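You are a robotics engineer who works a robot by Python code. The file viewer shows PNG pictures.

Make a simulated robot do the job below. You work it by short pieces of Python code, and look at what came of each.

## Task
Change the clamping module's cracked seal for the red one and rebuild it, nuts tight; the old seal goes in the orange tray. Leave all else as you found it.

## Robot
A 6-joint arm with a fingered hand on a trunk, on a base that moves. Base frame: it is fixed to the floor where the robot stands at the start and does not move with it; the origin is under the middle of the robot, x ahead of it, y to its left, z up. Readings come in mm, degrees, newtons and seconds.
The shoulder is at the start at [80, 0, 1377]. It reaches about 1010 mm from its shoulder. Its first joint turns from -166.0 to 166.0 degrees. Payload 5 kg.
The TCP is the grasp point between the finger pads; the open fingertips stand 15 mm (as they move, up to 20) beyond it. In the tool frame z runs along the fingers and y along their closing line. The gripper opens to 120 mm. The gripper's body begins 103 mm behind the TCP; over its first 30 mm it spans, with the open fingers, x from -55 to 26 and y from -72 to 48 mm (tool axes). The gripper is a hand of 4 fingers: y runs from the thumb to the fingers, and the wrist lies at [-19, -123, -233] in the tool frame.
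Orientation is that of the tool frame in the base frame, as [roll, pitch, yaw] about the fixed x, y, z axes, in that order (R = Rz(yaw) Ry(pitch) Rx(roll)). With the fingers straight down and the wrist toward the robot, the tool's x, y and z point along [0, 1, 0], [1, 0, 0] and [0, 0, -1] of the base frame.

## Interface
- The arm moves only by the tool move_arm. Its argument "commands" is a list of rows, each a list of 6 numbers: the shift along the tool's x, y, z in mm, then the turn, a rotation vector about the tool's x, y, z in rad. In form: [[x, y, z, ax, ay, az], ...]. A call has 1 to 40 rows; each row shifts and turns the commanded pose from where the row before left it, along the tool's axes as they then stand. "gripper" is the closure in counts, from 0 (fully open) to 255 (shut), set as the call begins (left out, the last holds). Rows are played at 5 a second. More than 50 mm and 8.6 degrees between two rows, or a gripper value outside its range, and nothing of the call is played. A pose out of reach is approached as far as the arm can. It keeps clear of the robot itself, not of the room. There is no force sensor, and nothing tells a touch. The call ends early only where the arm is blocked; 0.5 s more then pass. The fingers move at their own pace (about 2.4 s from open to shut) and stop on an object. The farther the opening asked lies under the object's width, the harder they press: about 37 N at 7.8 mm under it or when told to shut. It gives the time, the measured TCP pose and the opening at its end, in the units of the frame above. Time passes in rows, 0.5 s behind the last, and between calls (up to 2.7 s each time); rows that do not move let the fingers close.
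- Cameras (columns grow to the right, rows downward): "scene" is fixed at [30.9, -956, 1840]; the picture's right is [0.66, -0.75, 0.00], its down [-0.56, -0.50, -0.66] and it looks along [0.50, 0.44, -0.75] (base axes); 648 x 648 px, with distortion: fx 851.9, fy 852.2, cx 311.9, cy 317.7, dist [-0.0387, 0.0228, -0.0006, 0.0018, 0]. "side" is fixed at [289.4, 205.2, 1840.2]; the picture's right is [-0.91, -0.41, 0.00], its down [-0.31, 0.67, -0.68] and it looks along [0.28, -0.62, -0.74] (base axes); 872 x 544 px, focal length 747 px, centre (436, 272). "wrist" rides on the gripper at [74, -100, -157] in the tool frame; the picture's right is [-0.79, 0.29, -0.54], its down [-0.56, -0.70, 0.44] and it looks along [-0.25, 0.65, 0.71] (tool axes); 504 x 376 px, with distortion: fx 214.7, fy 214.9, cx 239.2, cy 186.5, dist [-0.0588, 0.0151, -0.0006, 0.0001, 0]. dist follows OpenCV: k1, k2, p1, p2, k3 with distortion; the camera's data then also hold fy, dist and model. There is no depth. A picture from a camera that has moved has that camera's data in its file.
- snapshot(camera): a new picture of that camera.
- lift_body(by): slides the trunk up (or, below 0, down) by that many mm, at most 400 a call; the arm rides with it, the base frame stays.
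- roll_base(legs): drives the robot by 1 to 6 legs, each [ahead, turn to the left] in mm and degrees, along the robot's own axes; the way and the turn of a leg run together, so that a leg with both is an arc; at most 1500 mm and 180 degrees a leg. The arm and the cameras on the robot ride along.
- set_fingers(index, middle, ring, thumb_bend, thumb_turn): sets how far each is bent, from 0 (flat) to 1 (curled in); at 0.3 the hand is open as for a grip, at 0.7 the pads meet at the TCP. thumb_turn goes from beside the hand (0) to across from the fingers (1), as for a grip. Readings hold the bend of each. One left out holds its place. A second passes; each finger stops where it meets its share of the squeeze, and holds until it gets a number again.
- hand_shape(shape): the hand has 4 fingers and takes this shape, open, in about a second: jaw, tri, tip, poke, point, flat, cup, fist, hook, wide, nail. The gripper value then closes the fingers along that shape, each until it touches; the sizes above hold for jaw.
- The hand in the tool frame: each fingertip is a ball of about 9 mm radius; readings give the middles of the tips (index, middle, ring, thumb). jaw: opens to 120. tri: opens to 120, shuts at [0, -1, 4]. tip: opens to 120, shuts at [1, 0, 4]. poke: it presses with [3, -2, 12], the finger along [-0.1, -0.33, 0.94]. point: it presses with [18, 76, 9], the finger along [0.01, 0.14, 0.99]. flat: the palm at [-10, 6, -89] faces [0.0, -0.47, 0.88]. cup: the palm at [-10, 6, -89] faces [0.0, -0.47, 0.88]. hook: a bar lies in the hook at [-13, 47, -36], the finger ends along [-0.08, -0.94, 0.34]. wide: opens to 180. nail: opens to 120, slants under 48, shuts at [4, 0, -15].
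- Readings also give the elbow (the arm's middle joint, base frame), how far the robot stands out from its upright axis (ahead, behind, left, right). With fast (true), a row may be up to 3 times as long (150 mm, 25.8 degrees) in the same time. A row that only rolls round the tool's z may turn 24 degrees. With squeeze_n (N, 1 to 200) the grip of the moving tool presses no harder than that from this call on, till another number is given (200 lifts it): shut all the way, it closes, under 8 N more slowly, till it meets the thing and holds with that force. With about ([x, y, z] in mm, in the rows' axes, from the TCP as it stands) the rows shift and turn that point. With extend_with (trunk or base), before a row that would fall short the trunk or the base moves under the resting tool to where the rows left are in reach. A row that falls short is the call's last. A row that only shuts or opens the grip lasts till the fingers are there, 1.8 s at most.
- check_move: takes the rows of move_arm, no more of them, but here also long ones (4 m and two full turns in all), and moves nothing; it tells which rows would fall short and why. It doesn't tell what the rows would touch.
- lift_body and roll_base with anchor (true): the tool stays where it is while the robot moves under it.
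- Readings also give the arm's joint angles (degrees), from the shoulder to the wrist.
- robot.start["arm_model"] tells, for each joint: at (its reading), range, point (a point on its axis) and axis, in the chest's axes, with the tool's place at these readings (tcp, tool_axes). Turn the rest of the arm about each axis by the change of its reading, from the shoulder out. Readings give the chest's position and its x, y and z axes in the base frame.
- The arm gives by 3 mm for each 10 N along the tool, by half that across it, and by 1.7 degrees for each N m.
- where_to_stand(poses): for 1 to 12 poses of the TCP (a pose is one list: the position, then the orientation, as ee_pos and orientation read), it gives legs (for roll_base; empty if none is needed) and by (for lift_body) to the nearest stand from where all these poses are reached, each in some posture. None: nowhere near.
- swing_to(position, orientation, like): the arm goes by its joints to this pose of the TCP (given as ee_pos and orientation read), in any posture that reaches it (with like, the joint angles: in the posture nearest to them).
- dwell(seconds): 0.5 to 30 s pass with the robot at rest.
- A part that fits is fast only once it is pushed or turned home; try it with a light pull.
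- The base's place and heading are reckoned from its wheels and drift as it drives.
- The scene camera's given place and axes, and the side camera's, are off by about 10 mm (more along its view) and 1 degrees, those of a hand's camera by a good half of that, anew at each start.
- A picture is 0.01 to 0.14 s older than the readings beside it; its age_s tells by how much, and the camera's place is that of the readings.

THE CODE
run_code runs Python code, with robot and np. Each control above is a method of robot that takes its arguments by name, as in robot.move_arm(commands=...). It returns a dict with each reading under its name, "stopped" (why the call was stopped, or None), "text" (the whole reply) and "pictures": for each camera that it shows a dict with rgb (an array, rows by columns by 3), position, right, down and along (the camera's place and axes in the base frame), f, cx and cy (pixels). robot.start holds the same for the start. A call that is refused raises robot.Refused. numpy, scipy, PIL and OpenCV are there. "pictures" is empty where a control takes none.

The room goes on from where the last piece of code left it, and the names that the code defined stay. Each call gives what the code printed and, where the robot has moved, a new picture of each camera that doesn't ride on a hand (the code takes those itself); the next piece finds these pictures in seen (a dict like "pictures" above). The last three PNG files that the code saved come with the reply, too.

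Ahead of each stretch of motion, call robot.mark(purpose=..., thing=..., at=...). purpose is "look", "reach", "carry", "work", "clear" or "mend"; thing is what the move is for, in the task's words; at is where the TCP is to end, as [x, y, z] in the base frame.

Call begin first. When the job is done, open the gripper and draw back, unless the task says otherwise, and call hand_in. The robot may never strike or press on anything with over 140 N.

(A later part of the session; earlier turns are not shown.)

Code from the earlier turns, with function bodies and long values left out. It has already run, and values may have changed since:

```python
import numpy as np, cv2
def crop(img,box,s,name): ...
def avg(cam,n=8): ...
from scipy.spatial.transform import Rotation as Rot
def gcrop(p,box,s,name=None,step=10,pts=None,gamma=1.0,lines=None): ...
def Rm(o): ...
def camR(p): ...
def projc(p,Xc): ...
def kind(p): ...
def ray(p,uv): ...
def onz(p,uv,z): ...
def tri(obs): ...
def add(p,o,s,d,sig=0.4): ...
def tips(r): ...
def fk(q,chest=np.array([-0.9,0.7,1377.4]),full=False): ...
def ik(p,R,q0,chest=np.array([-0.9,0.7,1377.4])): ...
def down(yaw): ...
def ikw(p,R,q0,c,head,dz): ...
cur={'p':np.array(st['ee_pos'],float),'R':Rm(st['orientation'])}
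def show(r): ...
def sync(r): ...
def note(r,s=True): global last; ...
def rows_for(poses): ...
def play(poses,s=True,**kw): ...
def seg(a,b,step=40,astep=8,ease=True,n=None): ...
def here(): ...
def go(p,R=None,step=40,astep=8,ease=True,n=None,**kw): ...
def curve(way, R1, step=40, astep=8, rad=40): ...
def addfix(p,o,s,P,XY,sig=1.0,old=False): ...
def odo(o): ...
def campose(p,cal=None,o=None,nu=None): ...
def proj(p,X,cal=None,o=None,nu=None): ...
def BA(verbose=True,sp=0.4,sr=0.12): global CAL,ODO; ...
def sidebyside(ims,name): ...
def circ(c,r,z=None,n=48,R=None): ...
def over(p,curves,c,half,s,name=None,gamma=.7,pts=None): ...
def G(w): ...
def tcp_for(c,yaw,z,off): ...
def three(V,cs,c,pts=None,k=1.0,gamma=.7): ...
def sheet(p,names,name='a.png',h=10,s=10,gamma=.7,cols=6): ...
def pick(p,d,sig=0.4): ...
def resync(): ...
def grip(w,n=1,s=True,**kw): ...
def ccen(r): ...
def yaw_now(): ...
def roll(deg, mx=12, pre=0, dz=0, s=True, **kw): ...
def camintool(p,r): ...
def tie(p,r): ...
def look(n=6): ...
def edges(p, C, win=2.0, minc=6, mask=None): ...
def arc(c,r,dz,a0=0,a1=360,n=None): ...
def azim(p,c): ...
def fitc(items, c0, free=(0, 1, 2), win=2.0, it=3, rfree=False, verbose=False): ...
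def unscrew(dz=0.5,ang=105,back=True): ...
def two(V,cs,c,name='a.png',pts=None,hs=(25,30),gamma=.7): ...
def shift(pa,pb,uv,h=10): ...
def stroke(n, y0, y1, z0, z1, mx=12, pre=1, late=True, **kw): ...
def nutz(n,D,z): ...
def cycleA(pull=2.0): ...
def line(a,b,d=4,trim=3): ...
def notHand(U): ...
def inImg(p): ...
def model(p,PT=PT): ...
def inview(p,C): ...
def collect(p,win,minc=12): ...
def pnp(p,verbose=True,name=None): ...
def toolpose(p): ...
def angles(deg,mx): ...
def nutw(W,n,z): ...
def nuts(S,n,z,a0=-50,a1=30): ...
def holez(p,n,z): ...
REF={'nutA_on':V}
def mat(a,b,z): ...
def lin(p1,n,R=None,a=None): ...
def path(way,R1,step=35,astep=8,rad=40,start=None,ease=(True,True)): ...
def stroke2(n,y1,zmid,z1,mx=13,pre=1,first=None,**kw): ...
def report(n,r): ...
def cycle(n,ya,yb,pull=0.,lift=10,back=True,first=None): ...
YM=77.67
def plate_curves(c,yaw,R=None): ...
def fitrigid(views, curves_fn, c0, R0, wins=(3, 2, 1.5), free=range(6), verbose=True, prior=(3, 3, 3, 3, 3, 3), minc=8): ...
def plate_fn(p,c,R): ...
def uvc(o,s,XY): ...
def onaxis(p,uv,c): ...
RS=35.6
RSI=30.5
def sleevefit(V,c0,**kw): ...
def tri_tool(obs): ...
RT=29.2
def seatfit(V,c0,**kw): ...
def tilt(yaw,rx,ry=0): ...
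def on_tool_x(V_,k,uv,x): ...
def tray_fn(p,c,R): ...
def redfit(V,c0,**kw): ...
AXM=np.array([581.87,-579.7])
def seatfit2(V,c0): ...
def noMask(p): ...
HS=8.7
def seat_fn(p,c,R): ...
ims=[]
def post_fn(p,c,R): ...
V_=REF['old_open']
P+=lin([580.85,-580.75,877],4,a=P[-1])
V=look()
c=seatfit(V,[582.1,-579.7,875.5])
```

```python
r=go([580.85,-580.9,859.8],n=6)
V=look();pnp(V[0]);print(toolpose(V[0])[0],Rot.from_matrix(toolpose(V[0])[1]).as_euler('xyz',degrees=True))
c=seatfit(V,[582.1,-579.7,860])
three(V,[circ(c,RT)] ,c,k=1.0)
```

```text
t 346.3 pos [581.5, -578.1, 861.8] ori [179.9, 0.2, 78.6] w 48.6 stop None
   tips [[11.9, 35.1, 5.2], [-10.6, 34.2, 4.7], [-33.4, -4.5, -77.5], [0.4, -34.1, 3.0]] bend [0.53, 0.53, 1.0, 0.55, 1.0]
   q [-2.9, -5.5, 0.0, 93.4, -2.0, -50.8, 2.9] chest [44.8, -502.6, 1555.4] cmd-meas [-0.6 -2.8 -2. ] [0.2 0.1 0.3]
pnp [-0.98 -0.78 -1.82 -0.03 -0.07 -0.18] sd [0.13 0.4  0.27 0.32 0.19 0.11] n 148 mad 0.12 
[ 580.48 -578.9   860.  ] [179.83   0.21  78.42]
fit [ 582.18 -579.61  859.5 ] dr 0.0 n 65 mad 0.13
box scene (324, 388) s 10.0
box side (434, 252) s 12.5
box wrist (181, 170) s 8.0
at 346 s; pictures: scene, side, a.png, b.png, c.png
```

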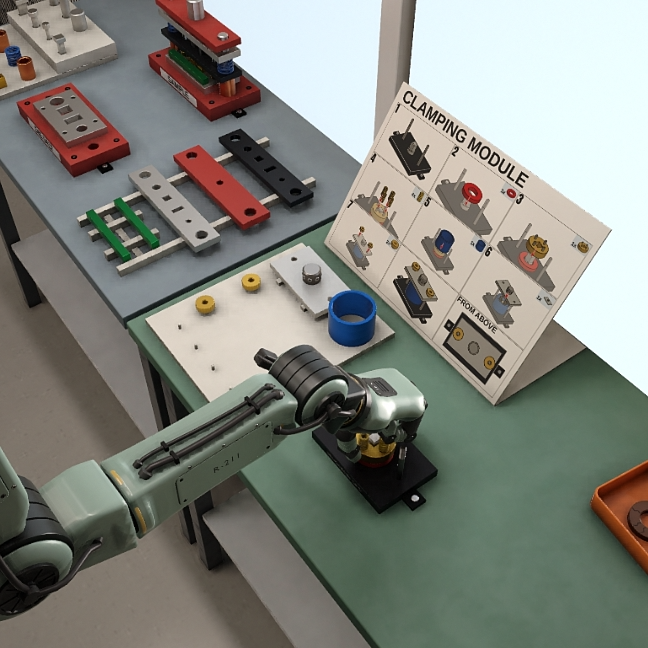

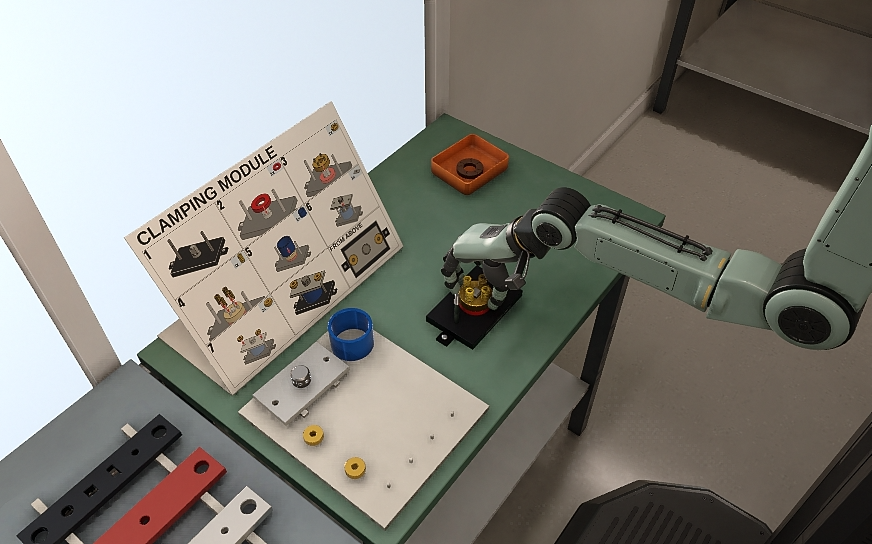

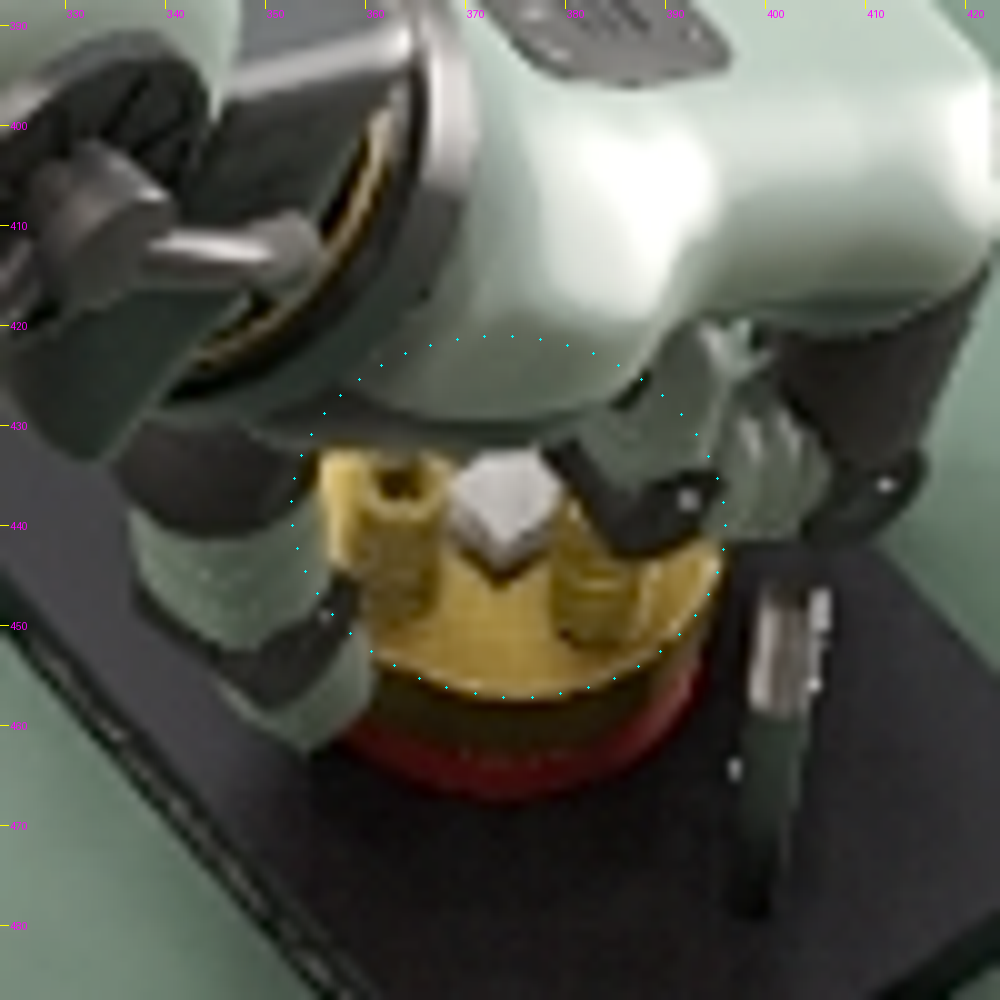

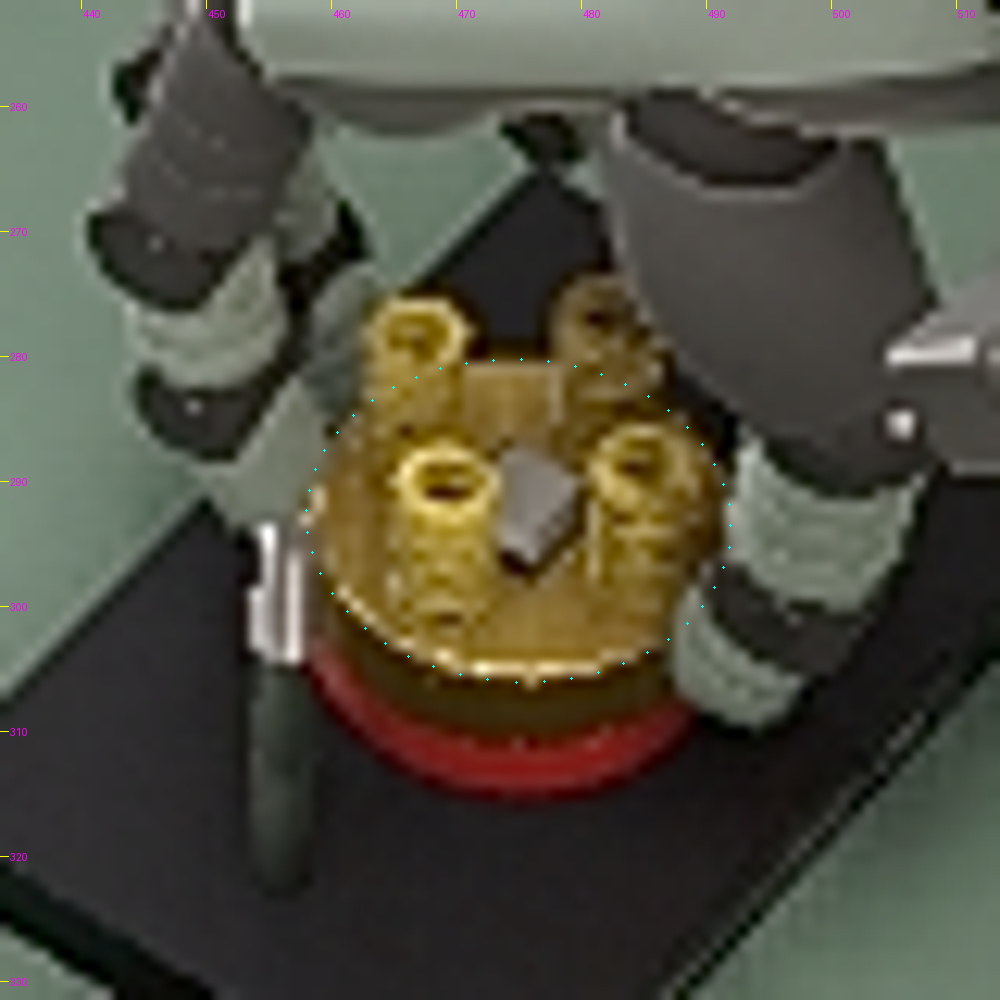

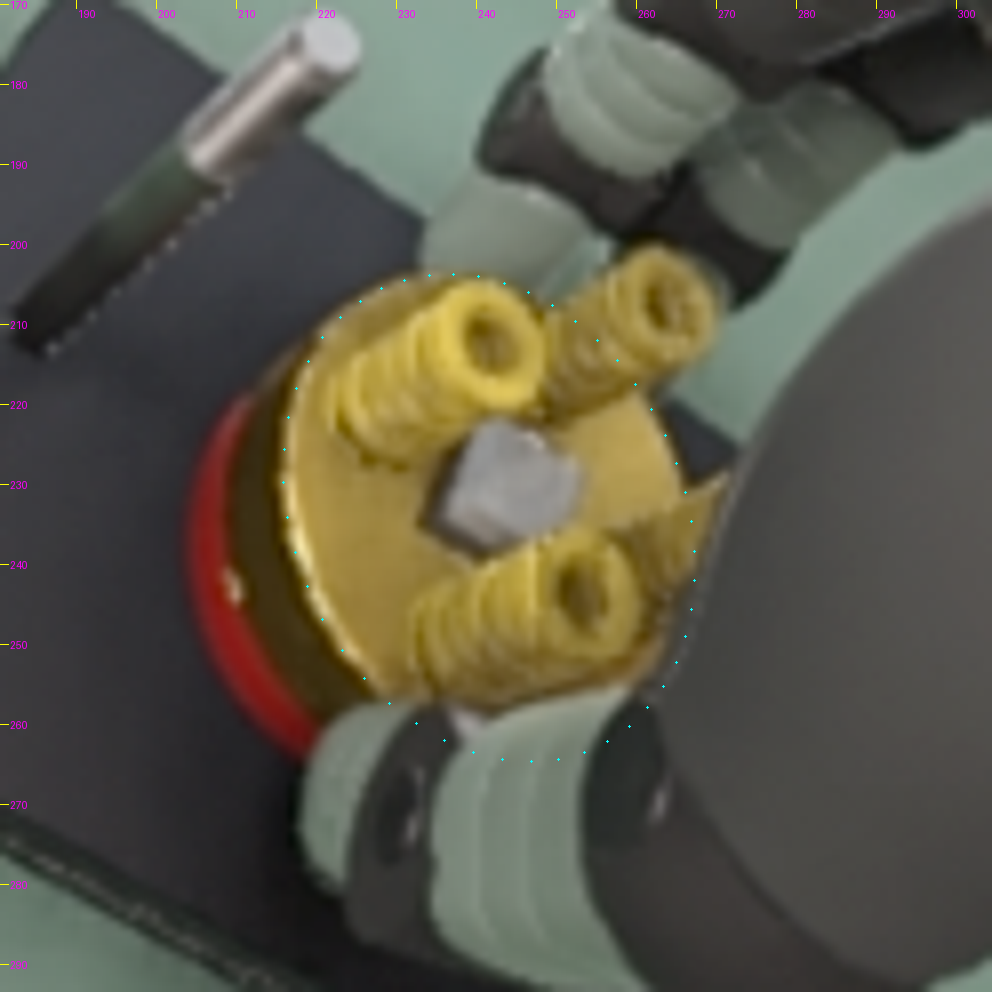

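```python
REF['seat_back']=V
c=fitc([(p,RS,0,100,260) for p in V[1:]]+[(p,RS,0,-70,70) for p in V[1:]]+[(p,RSI,0,-70,70) for p in V[1:]]+[(p,RSI,0,100,260) for p in V[1:]],[734.25,-413.7,880.6],verbose=True)
c2=sleevefit(V,c)
print(RS,RSI,list(REF))
for k in REF:
    v=REF[k]
    try:
        print(k,v[0]['cmd'][0].round(1),Rot.from_matrix(v[0]['cmd'][1]).as_euler('xyz',degrees=True).round(1),toolpose(v[0])[0].round(1),np.round(v[0]['r']['fingertips'],1).tolist(),v[0]['r']['width'])
    except Exception as e: print(k,e)
over(V[1],[circ(c,RS)],c,50,10,'a.png');over(V[2],[circ(c,RS)],c,50,10,'b.png')
```

```text
fit [ 733.79 -413.89  880.73] dr 0.0 n 181 mad 0.24
fit [ 733.83 -413.95  880.66] dr 0.0 n 268 mad 0.23
35.6 30.5 ['nutA_on', 'nutA_mat', 'nutB_on', 'nutB_mat', 'plate_open', 'plate_on', 'plate_up', 'plate_mat', 'open_scene', 'sleeve_open', 'sleeve_on', 'sleeve_up', 'sleeve_mat', 'seat_scene', 'seat_side', 'seat_hover', 'seat_open', 'seat_on', 'seat_up', 'seat_down', 'seat_mat', 'seal_scene', 'seal_side', 'old_open', 'old_on', 'old_up', 'tray', 'post', 'red_open', 'red_grip', 'red_over', 'red_in', 'seat_open2', 'seat_grip2', 'seat_over', 'seat_up_fit', 'seat_over_fit', 'seat_back']
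nutA_on [ 593.1 -526.4  921. ] [180.   0.  90.] [ 592.5 -526.4  920. ] [[12.6, 18.8, 4.1], [-11.8, 18.2, 4.1], [-33.0, -5.3, -77.8], [-0.4, -20.7, 2.6]] 19.5
nutA_mat [ 610.4 -214.7  845.3] [180.   0.  90.] [ 610.6 -214.2  843.6] [[11.6, 29.5, 5.3], [-11.6, 26.9, 4.5], [-33.2, -7.5, -66.3], [-0.2, -28.1, 2.7]] 41.4
nutB_on [ 570.4 -631.9  921.1] [180.   0.  90.] [ 569.1 -631.7  920.2] [[11.2, 17.6, 4.5], [-12.0, 17.8, 4.6], [-33.1, -4.8, -78.0], [-1.1, -21.3, 3.0]] 18.7
nutB_mat [ 691.2 -233.4  845.4] [180.   0.  90.] [ 694.2 -233.2  844. ] [[12.2, 28.5, 5.4], [-11.3, 29.1, 5.4], [-32.8, -7.9, -66.0], [-0.3, -29.4, 3.0]] 37.7
plate_open [ 581.7 -579.4  911.5] [180.    0.   77.7] [ 581.9 -578.6  911.2] [[12.2, 28.1, 5.6], [-11.9, 27.5, 4.8], [-33.3, -8.4, -65.1], [0.1, -29.9, 4.5]] 38.1
plate_on [ 581.7 -580.2  911.5] [180.    0.   77.7] [ 581.2 -579.4  910.4] [[11.0, 18.9, 4.5], [-12.2, 17.9, 4.4], [-33.0, -8.6, -72.7], [-1.7, -20.9, 2.8]] 18.7
plate_up [ 581.7 -580.2  947.5] [180.    0.   77.7] [ 581.3 -580.4  946.9] [[11.0, 18.9, 4.5], [-11.3, 17.3, 5.6], [-32.5, -5.1, -77.5], [-0.7, -19.8, 2.8]] 17.9
plate_mat [ 758.8 -305.5  862.7] [180.   0.  77.] [ 760.  -305.   863.1] [[10.4, 30.0, 4.7], [-10.8, 30.1, 4.2], [-32.7, -8.0, -66.0], [0.9, -32.6, 2.5]] 43.4
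open_scene 0
sleeve_open [ 581.7 -580.2  877. ] [180.    0.   77.7] [ 580.5 -579.9  875.6] [[11.3, 52.4, 4.8], [-10.9, 51.7, 5.3], [-33.8, -8.4, -65.6], [0.1, -53.2, 4.0]] 86.4
sleeve_on [ 582.7 -580.2  877. ] [180.    0.   77.7] [ 582.2 -579.5  875.6] [[11.8, 40.4, 4.6], [-11.0, 40.9, 4.7], [-33.8, -8.4, -65.6], [0.1, -45.9, 4.5]] 67.9
sleeve_up [ 582.7 -580.2  937. ] [180.    0.   77.7] [ 581.5 -578.9  935.7] [[11.6, 39.5, 4.8], [-11.3, 40.3, 5.1], [-32.9, -4.8, -78.0], [0.1, -43.4, 2.8]] 62.2
sleeve_mat [ 731.7 -414.2  872.4] [180.    0.   77.7] [ 733.6 -413.8  872. ] [[11.9, 51.3, 5.1], [-9.8, 49.8, 5.1], [-33.3, -8.0, -66.1], [-0.8, -51.8, 2.8]] 83.0
seat_scene 0
seat_side 0
seat_hover [ 582.4 -580.   900. ] [180.   0.  80.] [ 581.4 -579.3  899.9] [[11.9, 51.3, 5.1], [-9.8, 49.8, 5.1], [-33.3, -8.0, -66.1], [1.1, -52.0, 2.5]] 83.1
seat_open [ 582.4 -580.   858.5] [180.   0.  80.] [ 581.5 -578.6  858.8] [[10.1, 45.0, 4.8], [-11.1, 43.9, 5.0], [-33.6, -7.3, -65.4], [-0.1, -44.6, 4.8]] 70.8
seat_on [ 582.6 -580.7  856.5] [180.   0.  80.] [ 582.2 -579.4  855.8] [[10.4, 34.3, 4.5], [-11.5, 33.2, 4.2], [-32.0, -7.3, -68.1], [-0.2, -35.6, 2.6]] 51.0
seat_up [ 582.6 -580.7  883.5] [180.   0.  80.] [ 583.1 -580.4  881.7] [[11.0, 32.8, 4.9], [-11.3, 32.3, 5.0], [-32.6, -5.6, -77.1], [-0.2, -35.6, 2.6]] 48.6
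seat_down [ 630.3 -306.6  843. ] [180.   0.  80.] [ 631.2 -305.3  844.6] [[11.9, 33.0, 3.7], [-10.7, 33.5, 3.8], [-32.6, -5.6, -77.1], [-0.2, -35.6, 2.6]] 49.0
seat_mat [ 630.3 -306.6  843. ] [180.   0.  80.] [ 631.6 -304.2  844.4] [[11.3, 47.1, 5.1], [-10.7, 48.1, 4.3], [-33.6, -7.9, -66.1], [0.1, -45.4, 3.7]] 76.9
seal_scene 0
seal_side 0
old_open [ 582.4 -580.4  851. ] [179.2   0.   81. ] [ 582.4 -580.   850.2] [[10.8, 43.9, 5.6], [-11.5, 43.9, 3.4], [-32.9, -8.3, -64.4], [0.5, -44.6, 3.0]] 67.9
old_on [ 582.1 -580.2  847.6] [179.2   0.   81. ] [ 581.8 -579.8  849.2] [[10.7, 33.1, 5.1], [-11.4, 31.8, 3.7], [-33.5, -8.7, -70.4], [0.3, -34.1, 3.0]] 48.4
old_up [ 582.1 -580.2  862.6] [179.2   0.   81. ] [ 581.6 -579.   861.2] [[11.0, 32.0, 5.1], [-11.4, 31.8, 3.7], [-33.1, -5.1, -78.3], [0.3, -34.1, 3.0]] 46.9
tray [ 737.3 -914.3  938. ] [179.2   0.   14. ] [ 735.3 -911.3  940.1] [[11.7, 40.0, 4.8], [-10.6, 39.3, 3.6], [-33.6, -7.3, -66.3], [-0.5, -39.4, 3.3]] 59.5
post [ 737.3 -914.3  938. ] [179.2   0.   14. ] [ 735.3 -911.3  940.1] [[11.7, 40.0, 4.8], [-10.6, 39.3, 3.6], [-33.6, -7.3, -66.3], [-0.5, -39.4, 3.3]] 59.5
red_open [ 587.3 -383.9  847. ] [179.2   0.   81. ] [ 587.1 -381.4  845.5] [[12.6, 43.5, 5.0], [-11.0, 43.4, 4.0], [-33.6, -7.3, -66.3], [-1.0, -43.4, 2.8]] 67.4
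red_grip [ 587.1 -386.1  843.7] [179.2   0.   81. ] [ 587.1 -382.9  845.1] [[10.6, 31.6, 4.6], [-10.8, 32.1, 4.2], [-32.9, -6.7, -75.1], [-0.5, -34.0, 3.2]] 48.3
red_over [ 582.2 -581.2  886. ] [179.2   0.   81. ] [ 581.5 -578.9  885.1] [[10.6, 31.6, 4.6], [-10.8, 32.1, 4.2], [-33.5, -5.4, -78.8], [-0.5, -34.0, 3.2]] 48.1
red_in [ 582.5 -581.1  848. ] [179.2   0.   81. ] [ 581.6 -579.2  847.8] [[10.8, 42.3, 4.9], [-11.3, 43.0, 4.3], [-33.2, -8.3, -65.5], [0.3, -45.1, 2.3]] 68.4
seat_open2 [ 631.  -307.4  847.3] [180.   0.  80.] [ 631.5 -304.8  845.6] [[11.4, 44.0, 5.0], [-10.7, 44.3, 5.1], [-33.2, -8.3, -65.5], [0.3, -45.1, 2.3]] 68.3
seat_grip2 [ 634.5 -307.8  847.3] [180.   0.  80.] [ 635.5 -305.8  845.4] [[11.4, 34.5, 5.1], [-11.3, 33.6, 3.8], [-33.2, -6.6, -74.0], [-0.7, -33.4, 2.7]] 48.8
seat_over [ 582.3 -581.5  886. ] [180.   0.  80.] [ 581.9 -580.   884.7] [[12.4, 33.9, 4.2], [-10.6, 34.2, 4.7], [-33.4, -4.5, -77.5], [0.4, -34.1, 3.0]] 48.6
seat_up_fit only integers, slices (`:`), ellipsis (`...`), numpy.newaxis (`None`) and integer or boolean arrays are valid indices
seat_over_fit only integers, slices (`:`), ellipsis (`...`), numpy.newaxis (`None`) and integer or boolean arrays are valid indices
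seat_back [ 580.8 -580.9  859.8] [180.    0.   78.9] [ 580.5 -578.9  860. ] [[11.9, 35.1, 5.2], [-10.6, 34.2, 4.7], [-33.4, -4.5, -77.5], [0.4, -34.1, 3.0]] 48.6
box scene (301, 256) s 10
box side (299, 274) s 10
at 346 s; pictures: a.png, b.png
```

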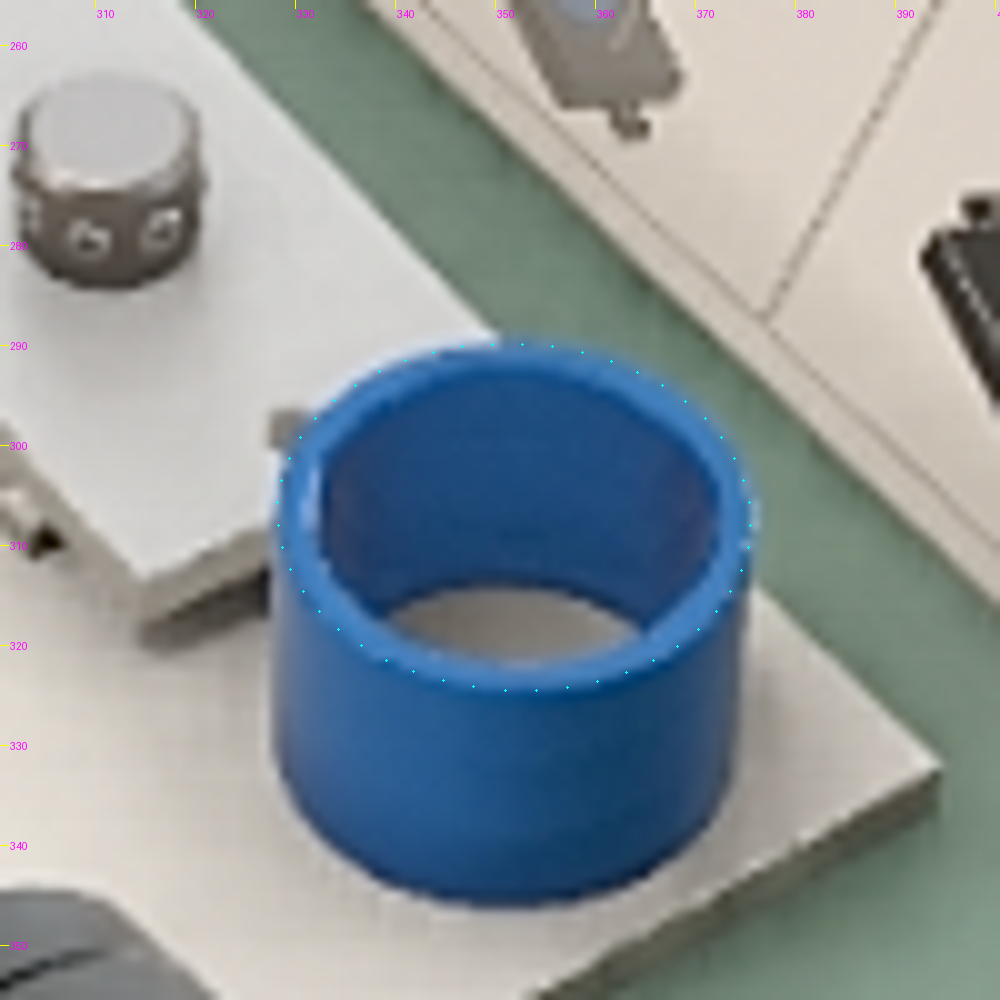

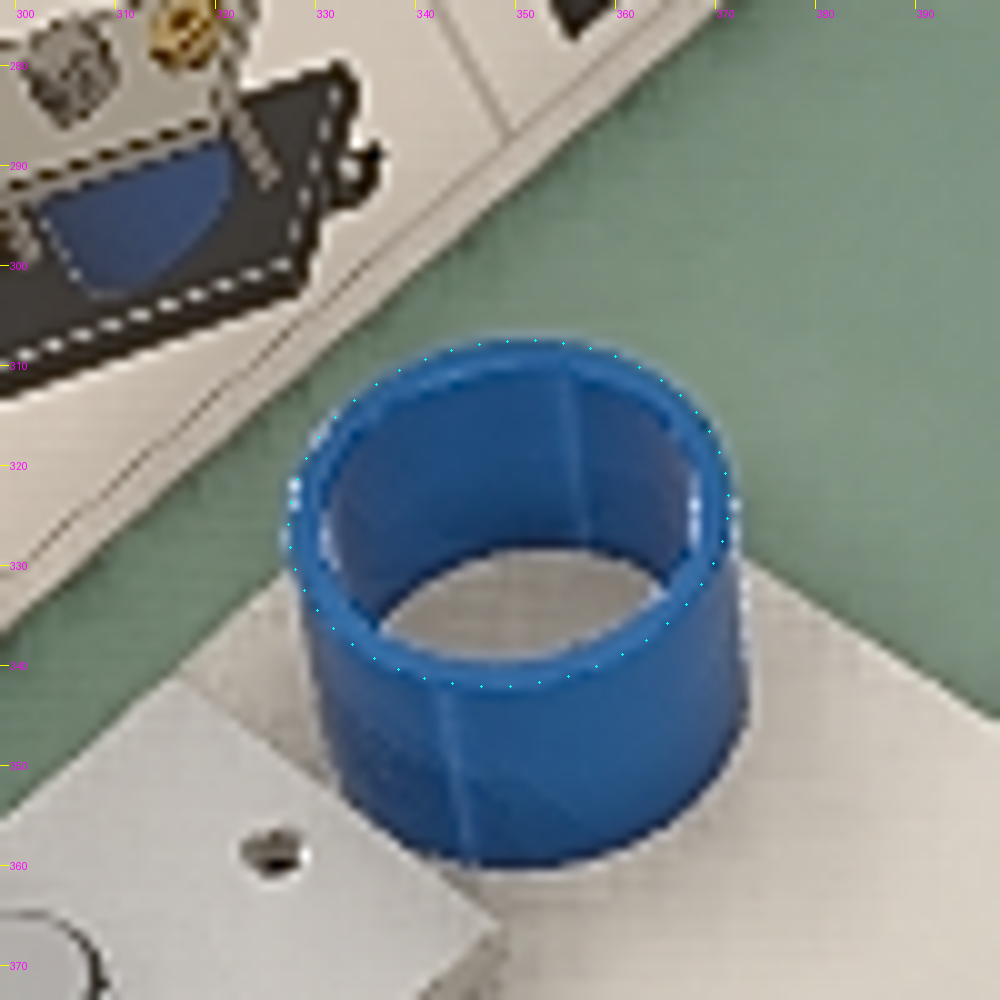

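```python
robot.mark(purpose='clear',thing='brass seat with its springs',at=[580.85,-580.9,900])
grip(84,s=False)
P=path([[580.85,-580.9,950],[732.3,-416.2,950],[732.3,-416.2,873.2]],77.67,step=35,rad=28)
k=next(i for i,(p,R) in enumerate(P) if p[2]>935)
print(len(P),k,[p.round(0).tolist() for p,R in P])
robot.mark(purpose='reach',thing='blue sleeve',at=[732.3,-416.2,873.2])
r=play(P)
V=look();pnp(V[0]);print(toolpose(V[0])[0],Rot.from_matrix(toolpose(V[0])[1]).as_euler('xyz',degrees=True))
c=sleevefit(V,[733.9,-413.9,880.7])
cs=fitc([(V[1],RT,0,-40,90),(V[2],RT,0,-90,60)],[582.1,-579.7,859.6],verbose=True)
over(V[0],[circ(c,RS)],c,100,5,'a.png');over(V[1],[circ(cs,RT)],cs,50,10,'b.png');over(V[2],[circ(cs,RT)],cs,40,12.5,'c.png')
```

```text
16 4 [[581.0, -581.0, 867.0], [581.0, -581.0, 880.0], [581.0, -581.0, 899.0], [581.0, -581.0, 923.0], [588.0, -573.0, 946.0], [608.0, -551.0, 950.0], [630.0, -528.0, 950.0], [652.0, -503.0, 950.0], [674.0, -479.0, 950.0], [696.0, -456.0, 950.0], [716.0, -434.0, 950.0], [731.0, -418.0, 936.0], [732.0, -416.0, 913.0], [732.0, -416.0, 894.0], [732.0, -416.0, 880.0], [732.0, -416.0, 873.0]]
t 351.6 pos [732.0, -413.9, 873.3] ori [-179.9, 0.2, 77.4] w 83.7 stop None
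   tips [[10.5, 51.5, 4.9], [-10.5, 51.8, 5.0], [-33.4, -8.2, -66.3], [0.8, -52.3, 3.0]] bend [0.42, 0.42, 0.95, 0.43, 0.99]
   q [-25.1, 18.4, 0.0, 65.7, -19.5, -51.7, 33.2] chest [44.1, -502.6, 1555.3] cmd-meas [ 0.3 -2.3 -0.1] [ 0.2 -0.1  0.3]
pnp [ 0.41 -1.05 -0.58 -0.05  0.05  0.28] sd [0.22 0.34 0.32 0.14 0.16 0.08] n 103 mad 0.11 
[ 732.48 -414.9   872.72] [-179.86    0.26   77.68]
fit [ 734.32 -413.62  880.6 ] dr 0.0 n 210 mad 0.36
fit [ 581.88 -579.31  859.8 ] dr 0.0 n 45 mad 0.13
box wrist (146, 129) s 5
box scene (324, 388) s 10
box side (435, 253) s 12.5
at 352 s; pictures: scene, side, a.png, b.png, c.png
```

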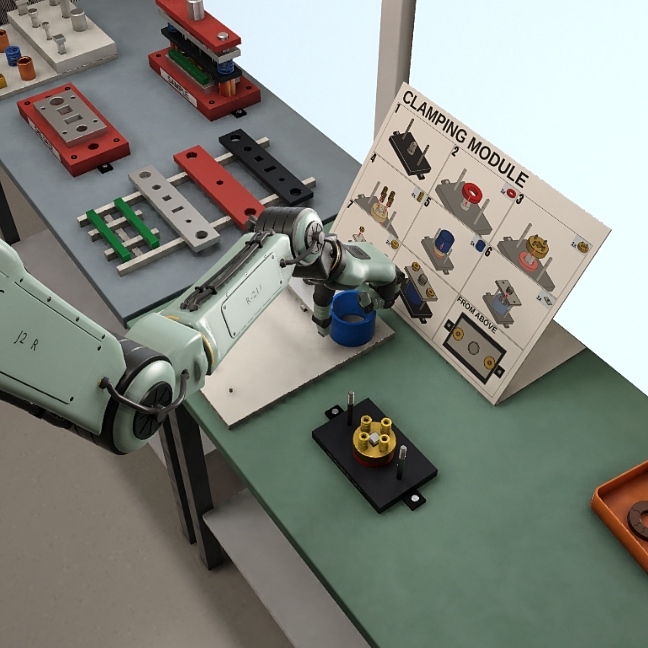

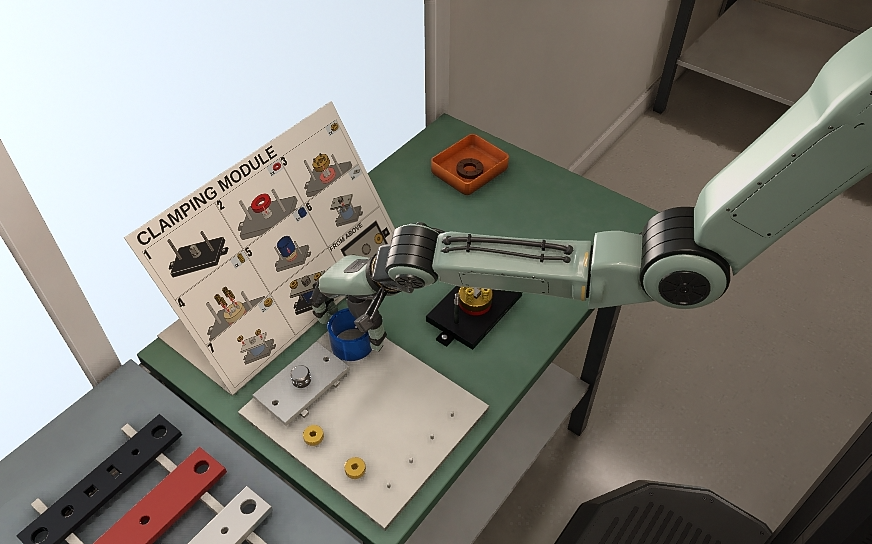

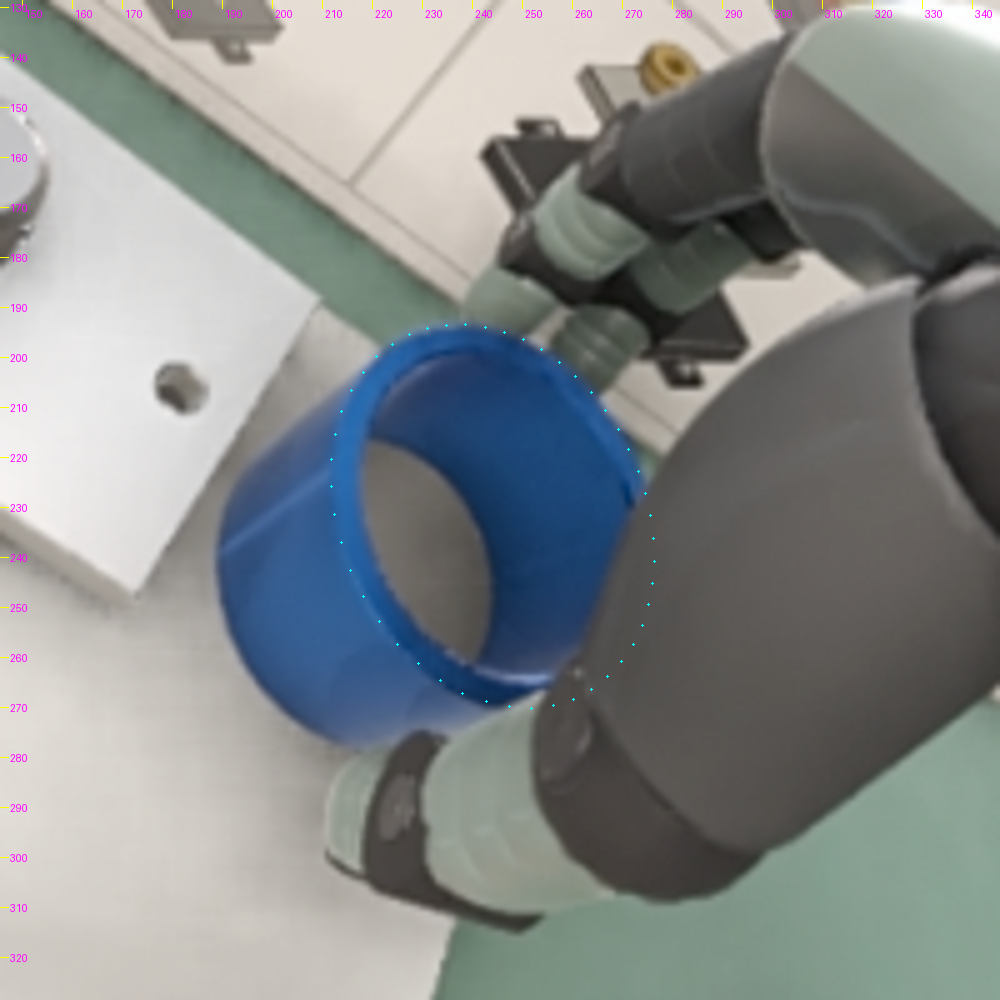

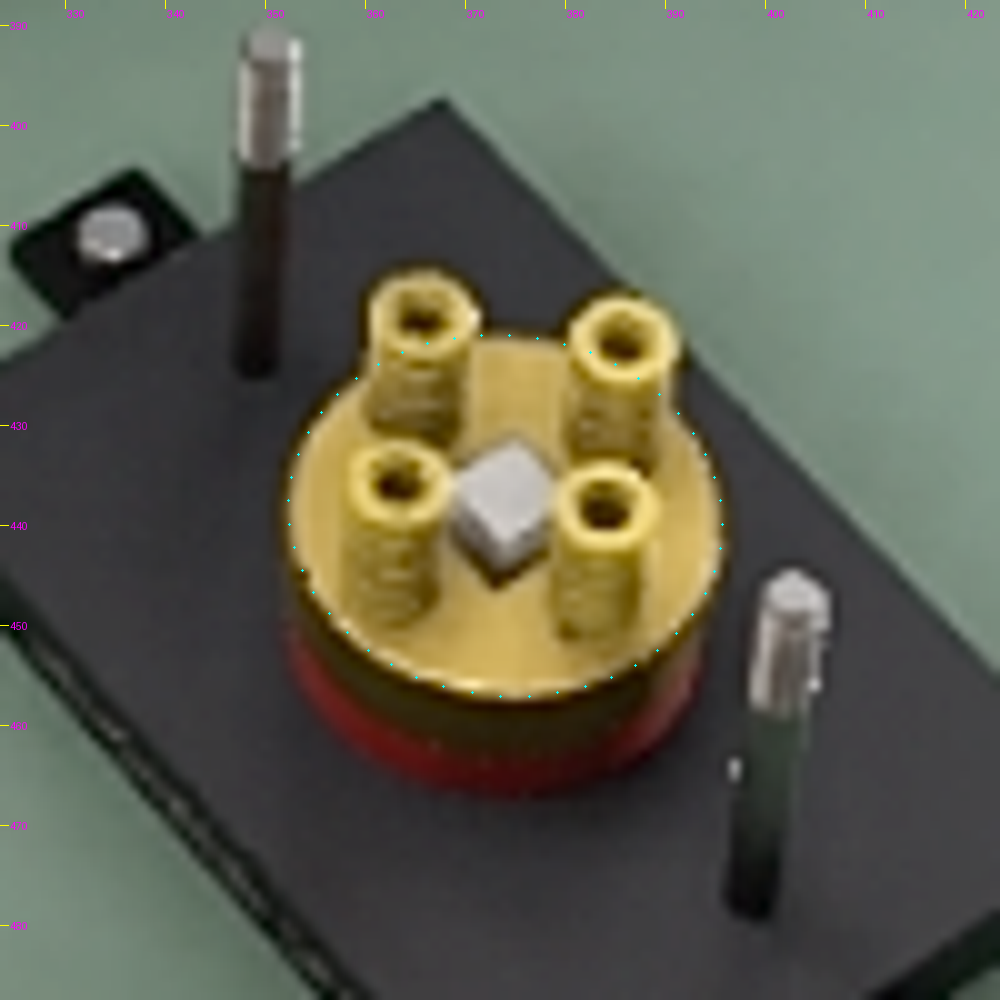

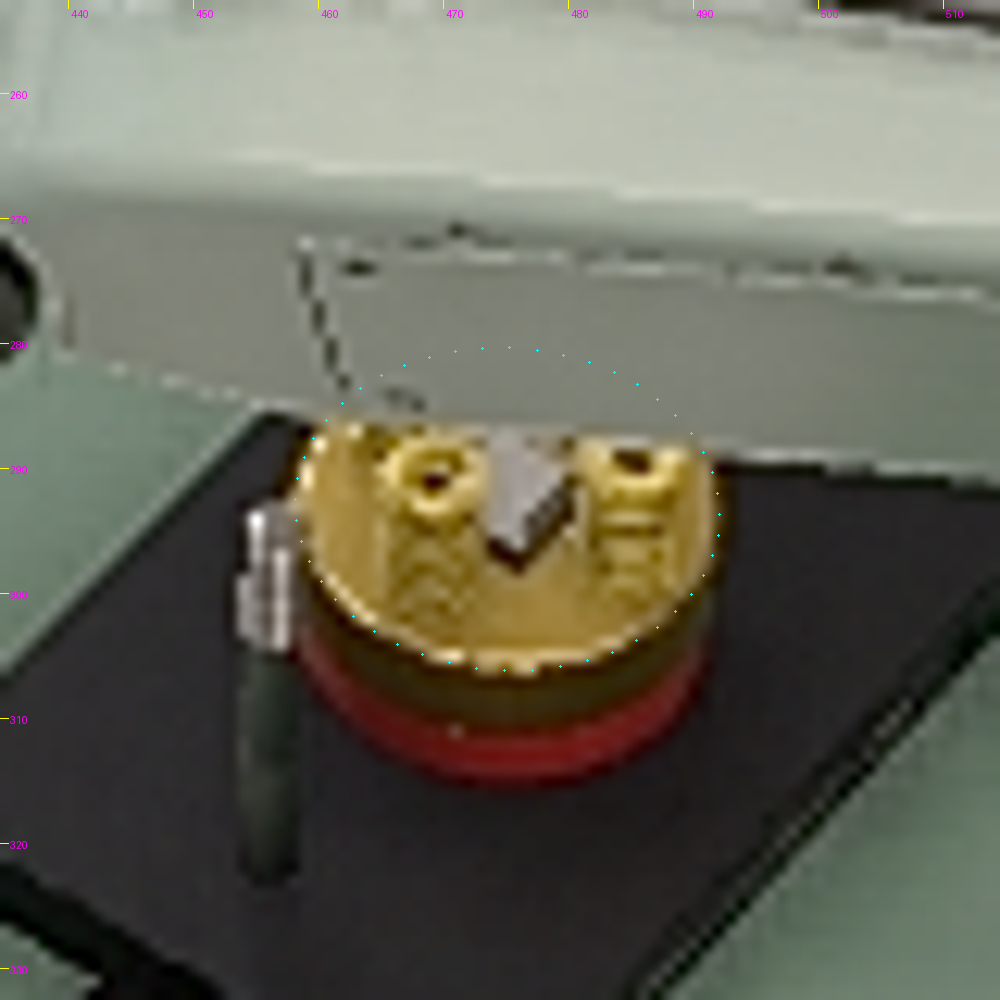

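```python
REF['sleeve_open2']=V
r=play(lin([733.6,-415.2,873.2],1)*4,gripper=G(55),squeeze_n=14)
V=look();pnp(V[0]);t,Rt=toolpose(V[0]);print(t,Rot.from_matrix(Rt).as_euler('xyz',degrees=True))
c=sleevefit(V,[733.9,-413.9,880.7]);print('in tool',Rt.T@(c-t))
REF['sleeve_grip2']=V
over(V[0],[circ(c,RS)],c,100,5,'a.png')
```

```text
t 352.9 pos [732.6, -414.4, 873.2] ori [-179.8, 0.3, 77.4] w 63.4 stop None
   tips [[11.6, 42.4, 3.9], [-10.9, 40.5, 4.1], [-33.1, -7.6, -71.1], [-0.3, -41.1, 2.3]] bend [0.48, 0.49, 0.98, 0.49, 1.0]
   q [-25.1, 18.5, 0.0, 65.4, -19.6, -51.7, 33.3] chest [44.6, -502.4, 1555.3] cmd-meas [ 1.  -0.8  0. ] [ 0.2 -0.3  0.3]
pnp [ 0.87  0.89 -0.98 -0.2   0.33 -0.22] sd [0.26 0.39 0.31 0.16 0.18 0.09] n 104 mad 0.13 
[ 733.46 -413.52  872.21] [-179.52    0.56   77.19]
fit [ 736.24 -413.34  880.46] dr 0.0 n 211 mad 0.39
in tool [ 0.7   2.6  -8.28]
box wrist (148, 128) s 5
at 353 s; pictures: scene, side, a.png
```

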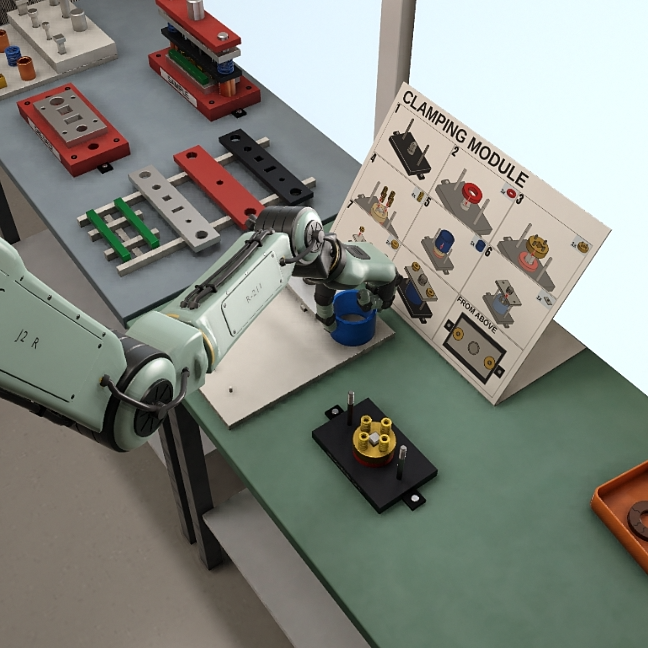

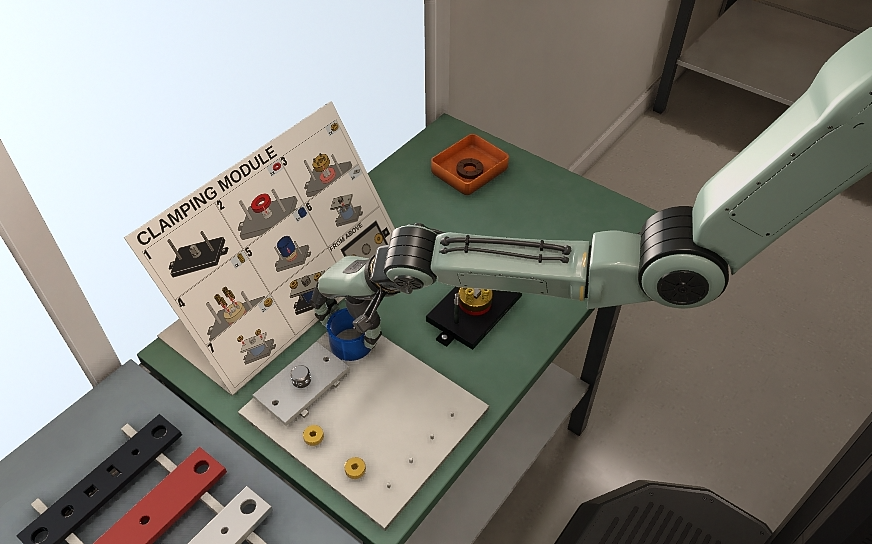

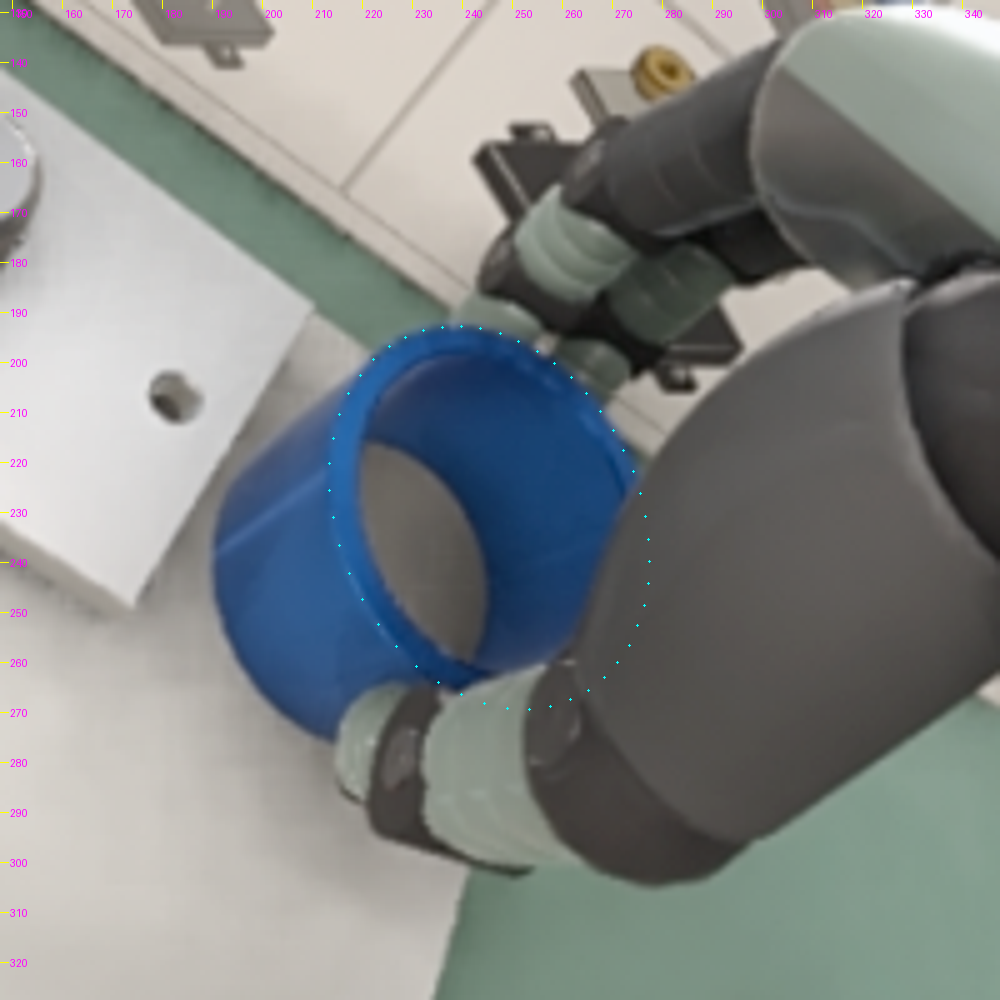

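```python
robot.mark(purpose='carry',thing='blue sleeve',at=[580.2,-581.6,877])
P=path([[733.6,-415.2,972],[580.2,-581.6,972],[580.2,-581.6,933]],77.67,step=30,rad=22)
P=P+[]
print([p.round(0).tolist() for p,R in P])
r=play(P)
V=look();pnp(V[0]);t,Rt=toolpose(V[0]);print(t,Rot.from_matrix(Rt).as_euler('xyz',degrees=True))
c=sleevefit(V,t+Rt@[0.7,2.6,-8.3]);print('in tool',Rt.T@(c-t))
cs=[circ(c,RS),circ(c-[0,0,50.5],RS)]
three(V,cs,c-[0,0,30],k=1.4)
```

```text
[[734.0, -415.0, 879.0], [734.0, -415.0, 891.0], [734.0, -415.0, 907.0], [734.0, -415.0, 927.0], [734.0, -415.0, 950.0], [725.0, -424.0, 971.0], [707.0, -445.0, 972.0], [687.0, -466.0, 972.0], [667.0, -487.0, 972.0], [648.0, -508.0, 972.0], [629.0, -529.0, 972.0], [612.0, -548.0, 972.0], [596.0, -565.0, 972.0], [583.0, -578.0, 966.0], [580.0, -582.0, 950.0], [580.0, -582.0, 939.0], [580.0, -582.0, 933.0]]
t 356.6 pos [580.8, -579.1, 932.9] ori [180.0, 0.1, 77.5] w 62.7 stop None
   tips [[11.6, 42.4, 3.9], [-10.9, 40.5, 4.1], [-32.9, -4.5, -77.4], [-0.3, -41.1, 2.3]] bend [0.48, 0.49, 1.0, 0.5, 1.0]
   q [-3.1, -6.0, 0.0, 105.9, -2.4, -63.0, 3.9] chest [44.6, -502.5, 1555.3] cmd-meas [-0.6 -2.5  0.1] [ 0.1 -0.   0.2]
pnp [-1.28  0.01 -1.25  0.04 -0.08 -0.11] sd [0.11 0.21 0.39 0.08 0.07 0.05] n 182 mad 0.11 
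[ 579.49 -579.11  931.66] [179.93   0.04  77.39]
fit [ 581.41 -578.09  940.29] dr 0.0 n 225 mad 0.39
in tool [ 1.41  1.66 -8.63]
box scene (305, 346) s 7.142857142857143
box side (420, 217) s 8.928571428571429
box wrist (143, 150) s 5.714285714285714
at 357 s; pictures: scene, side, a.png, b.png, c.png
```

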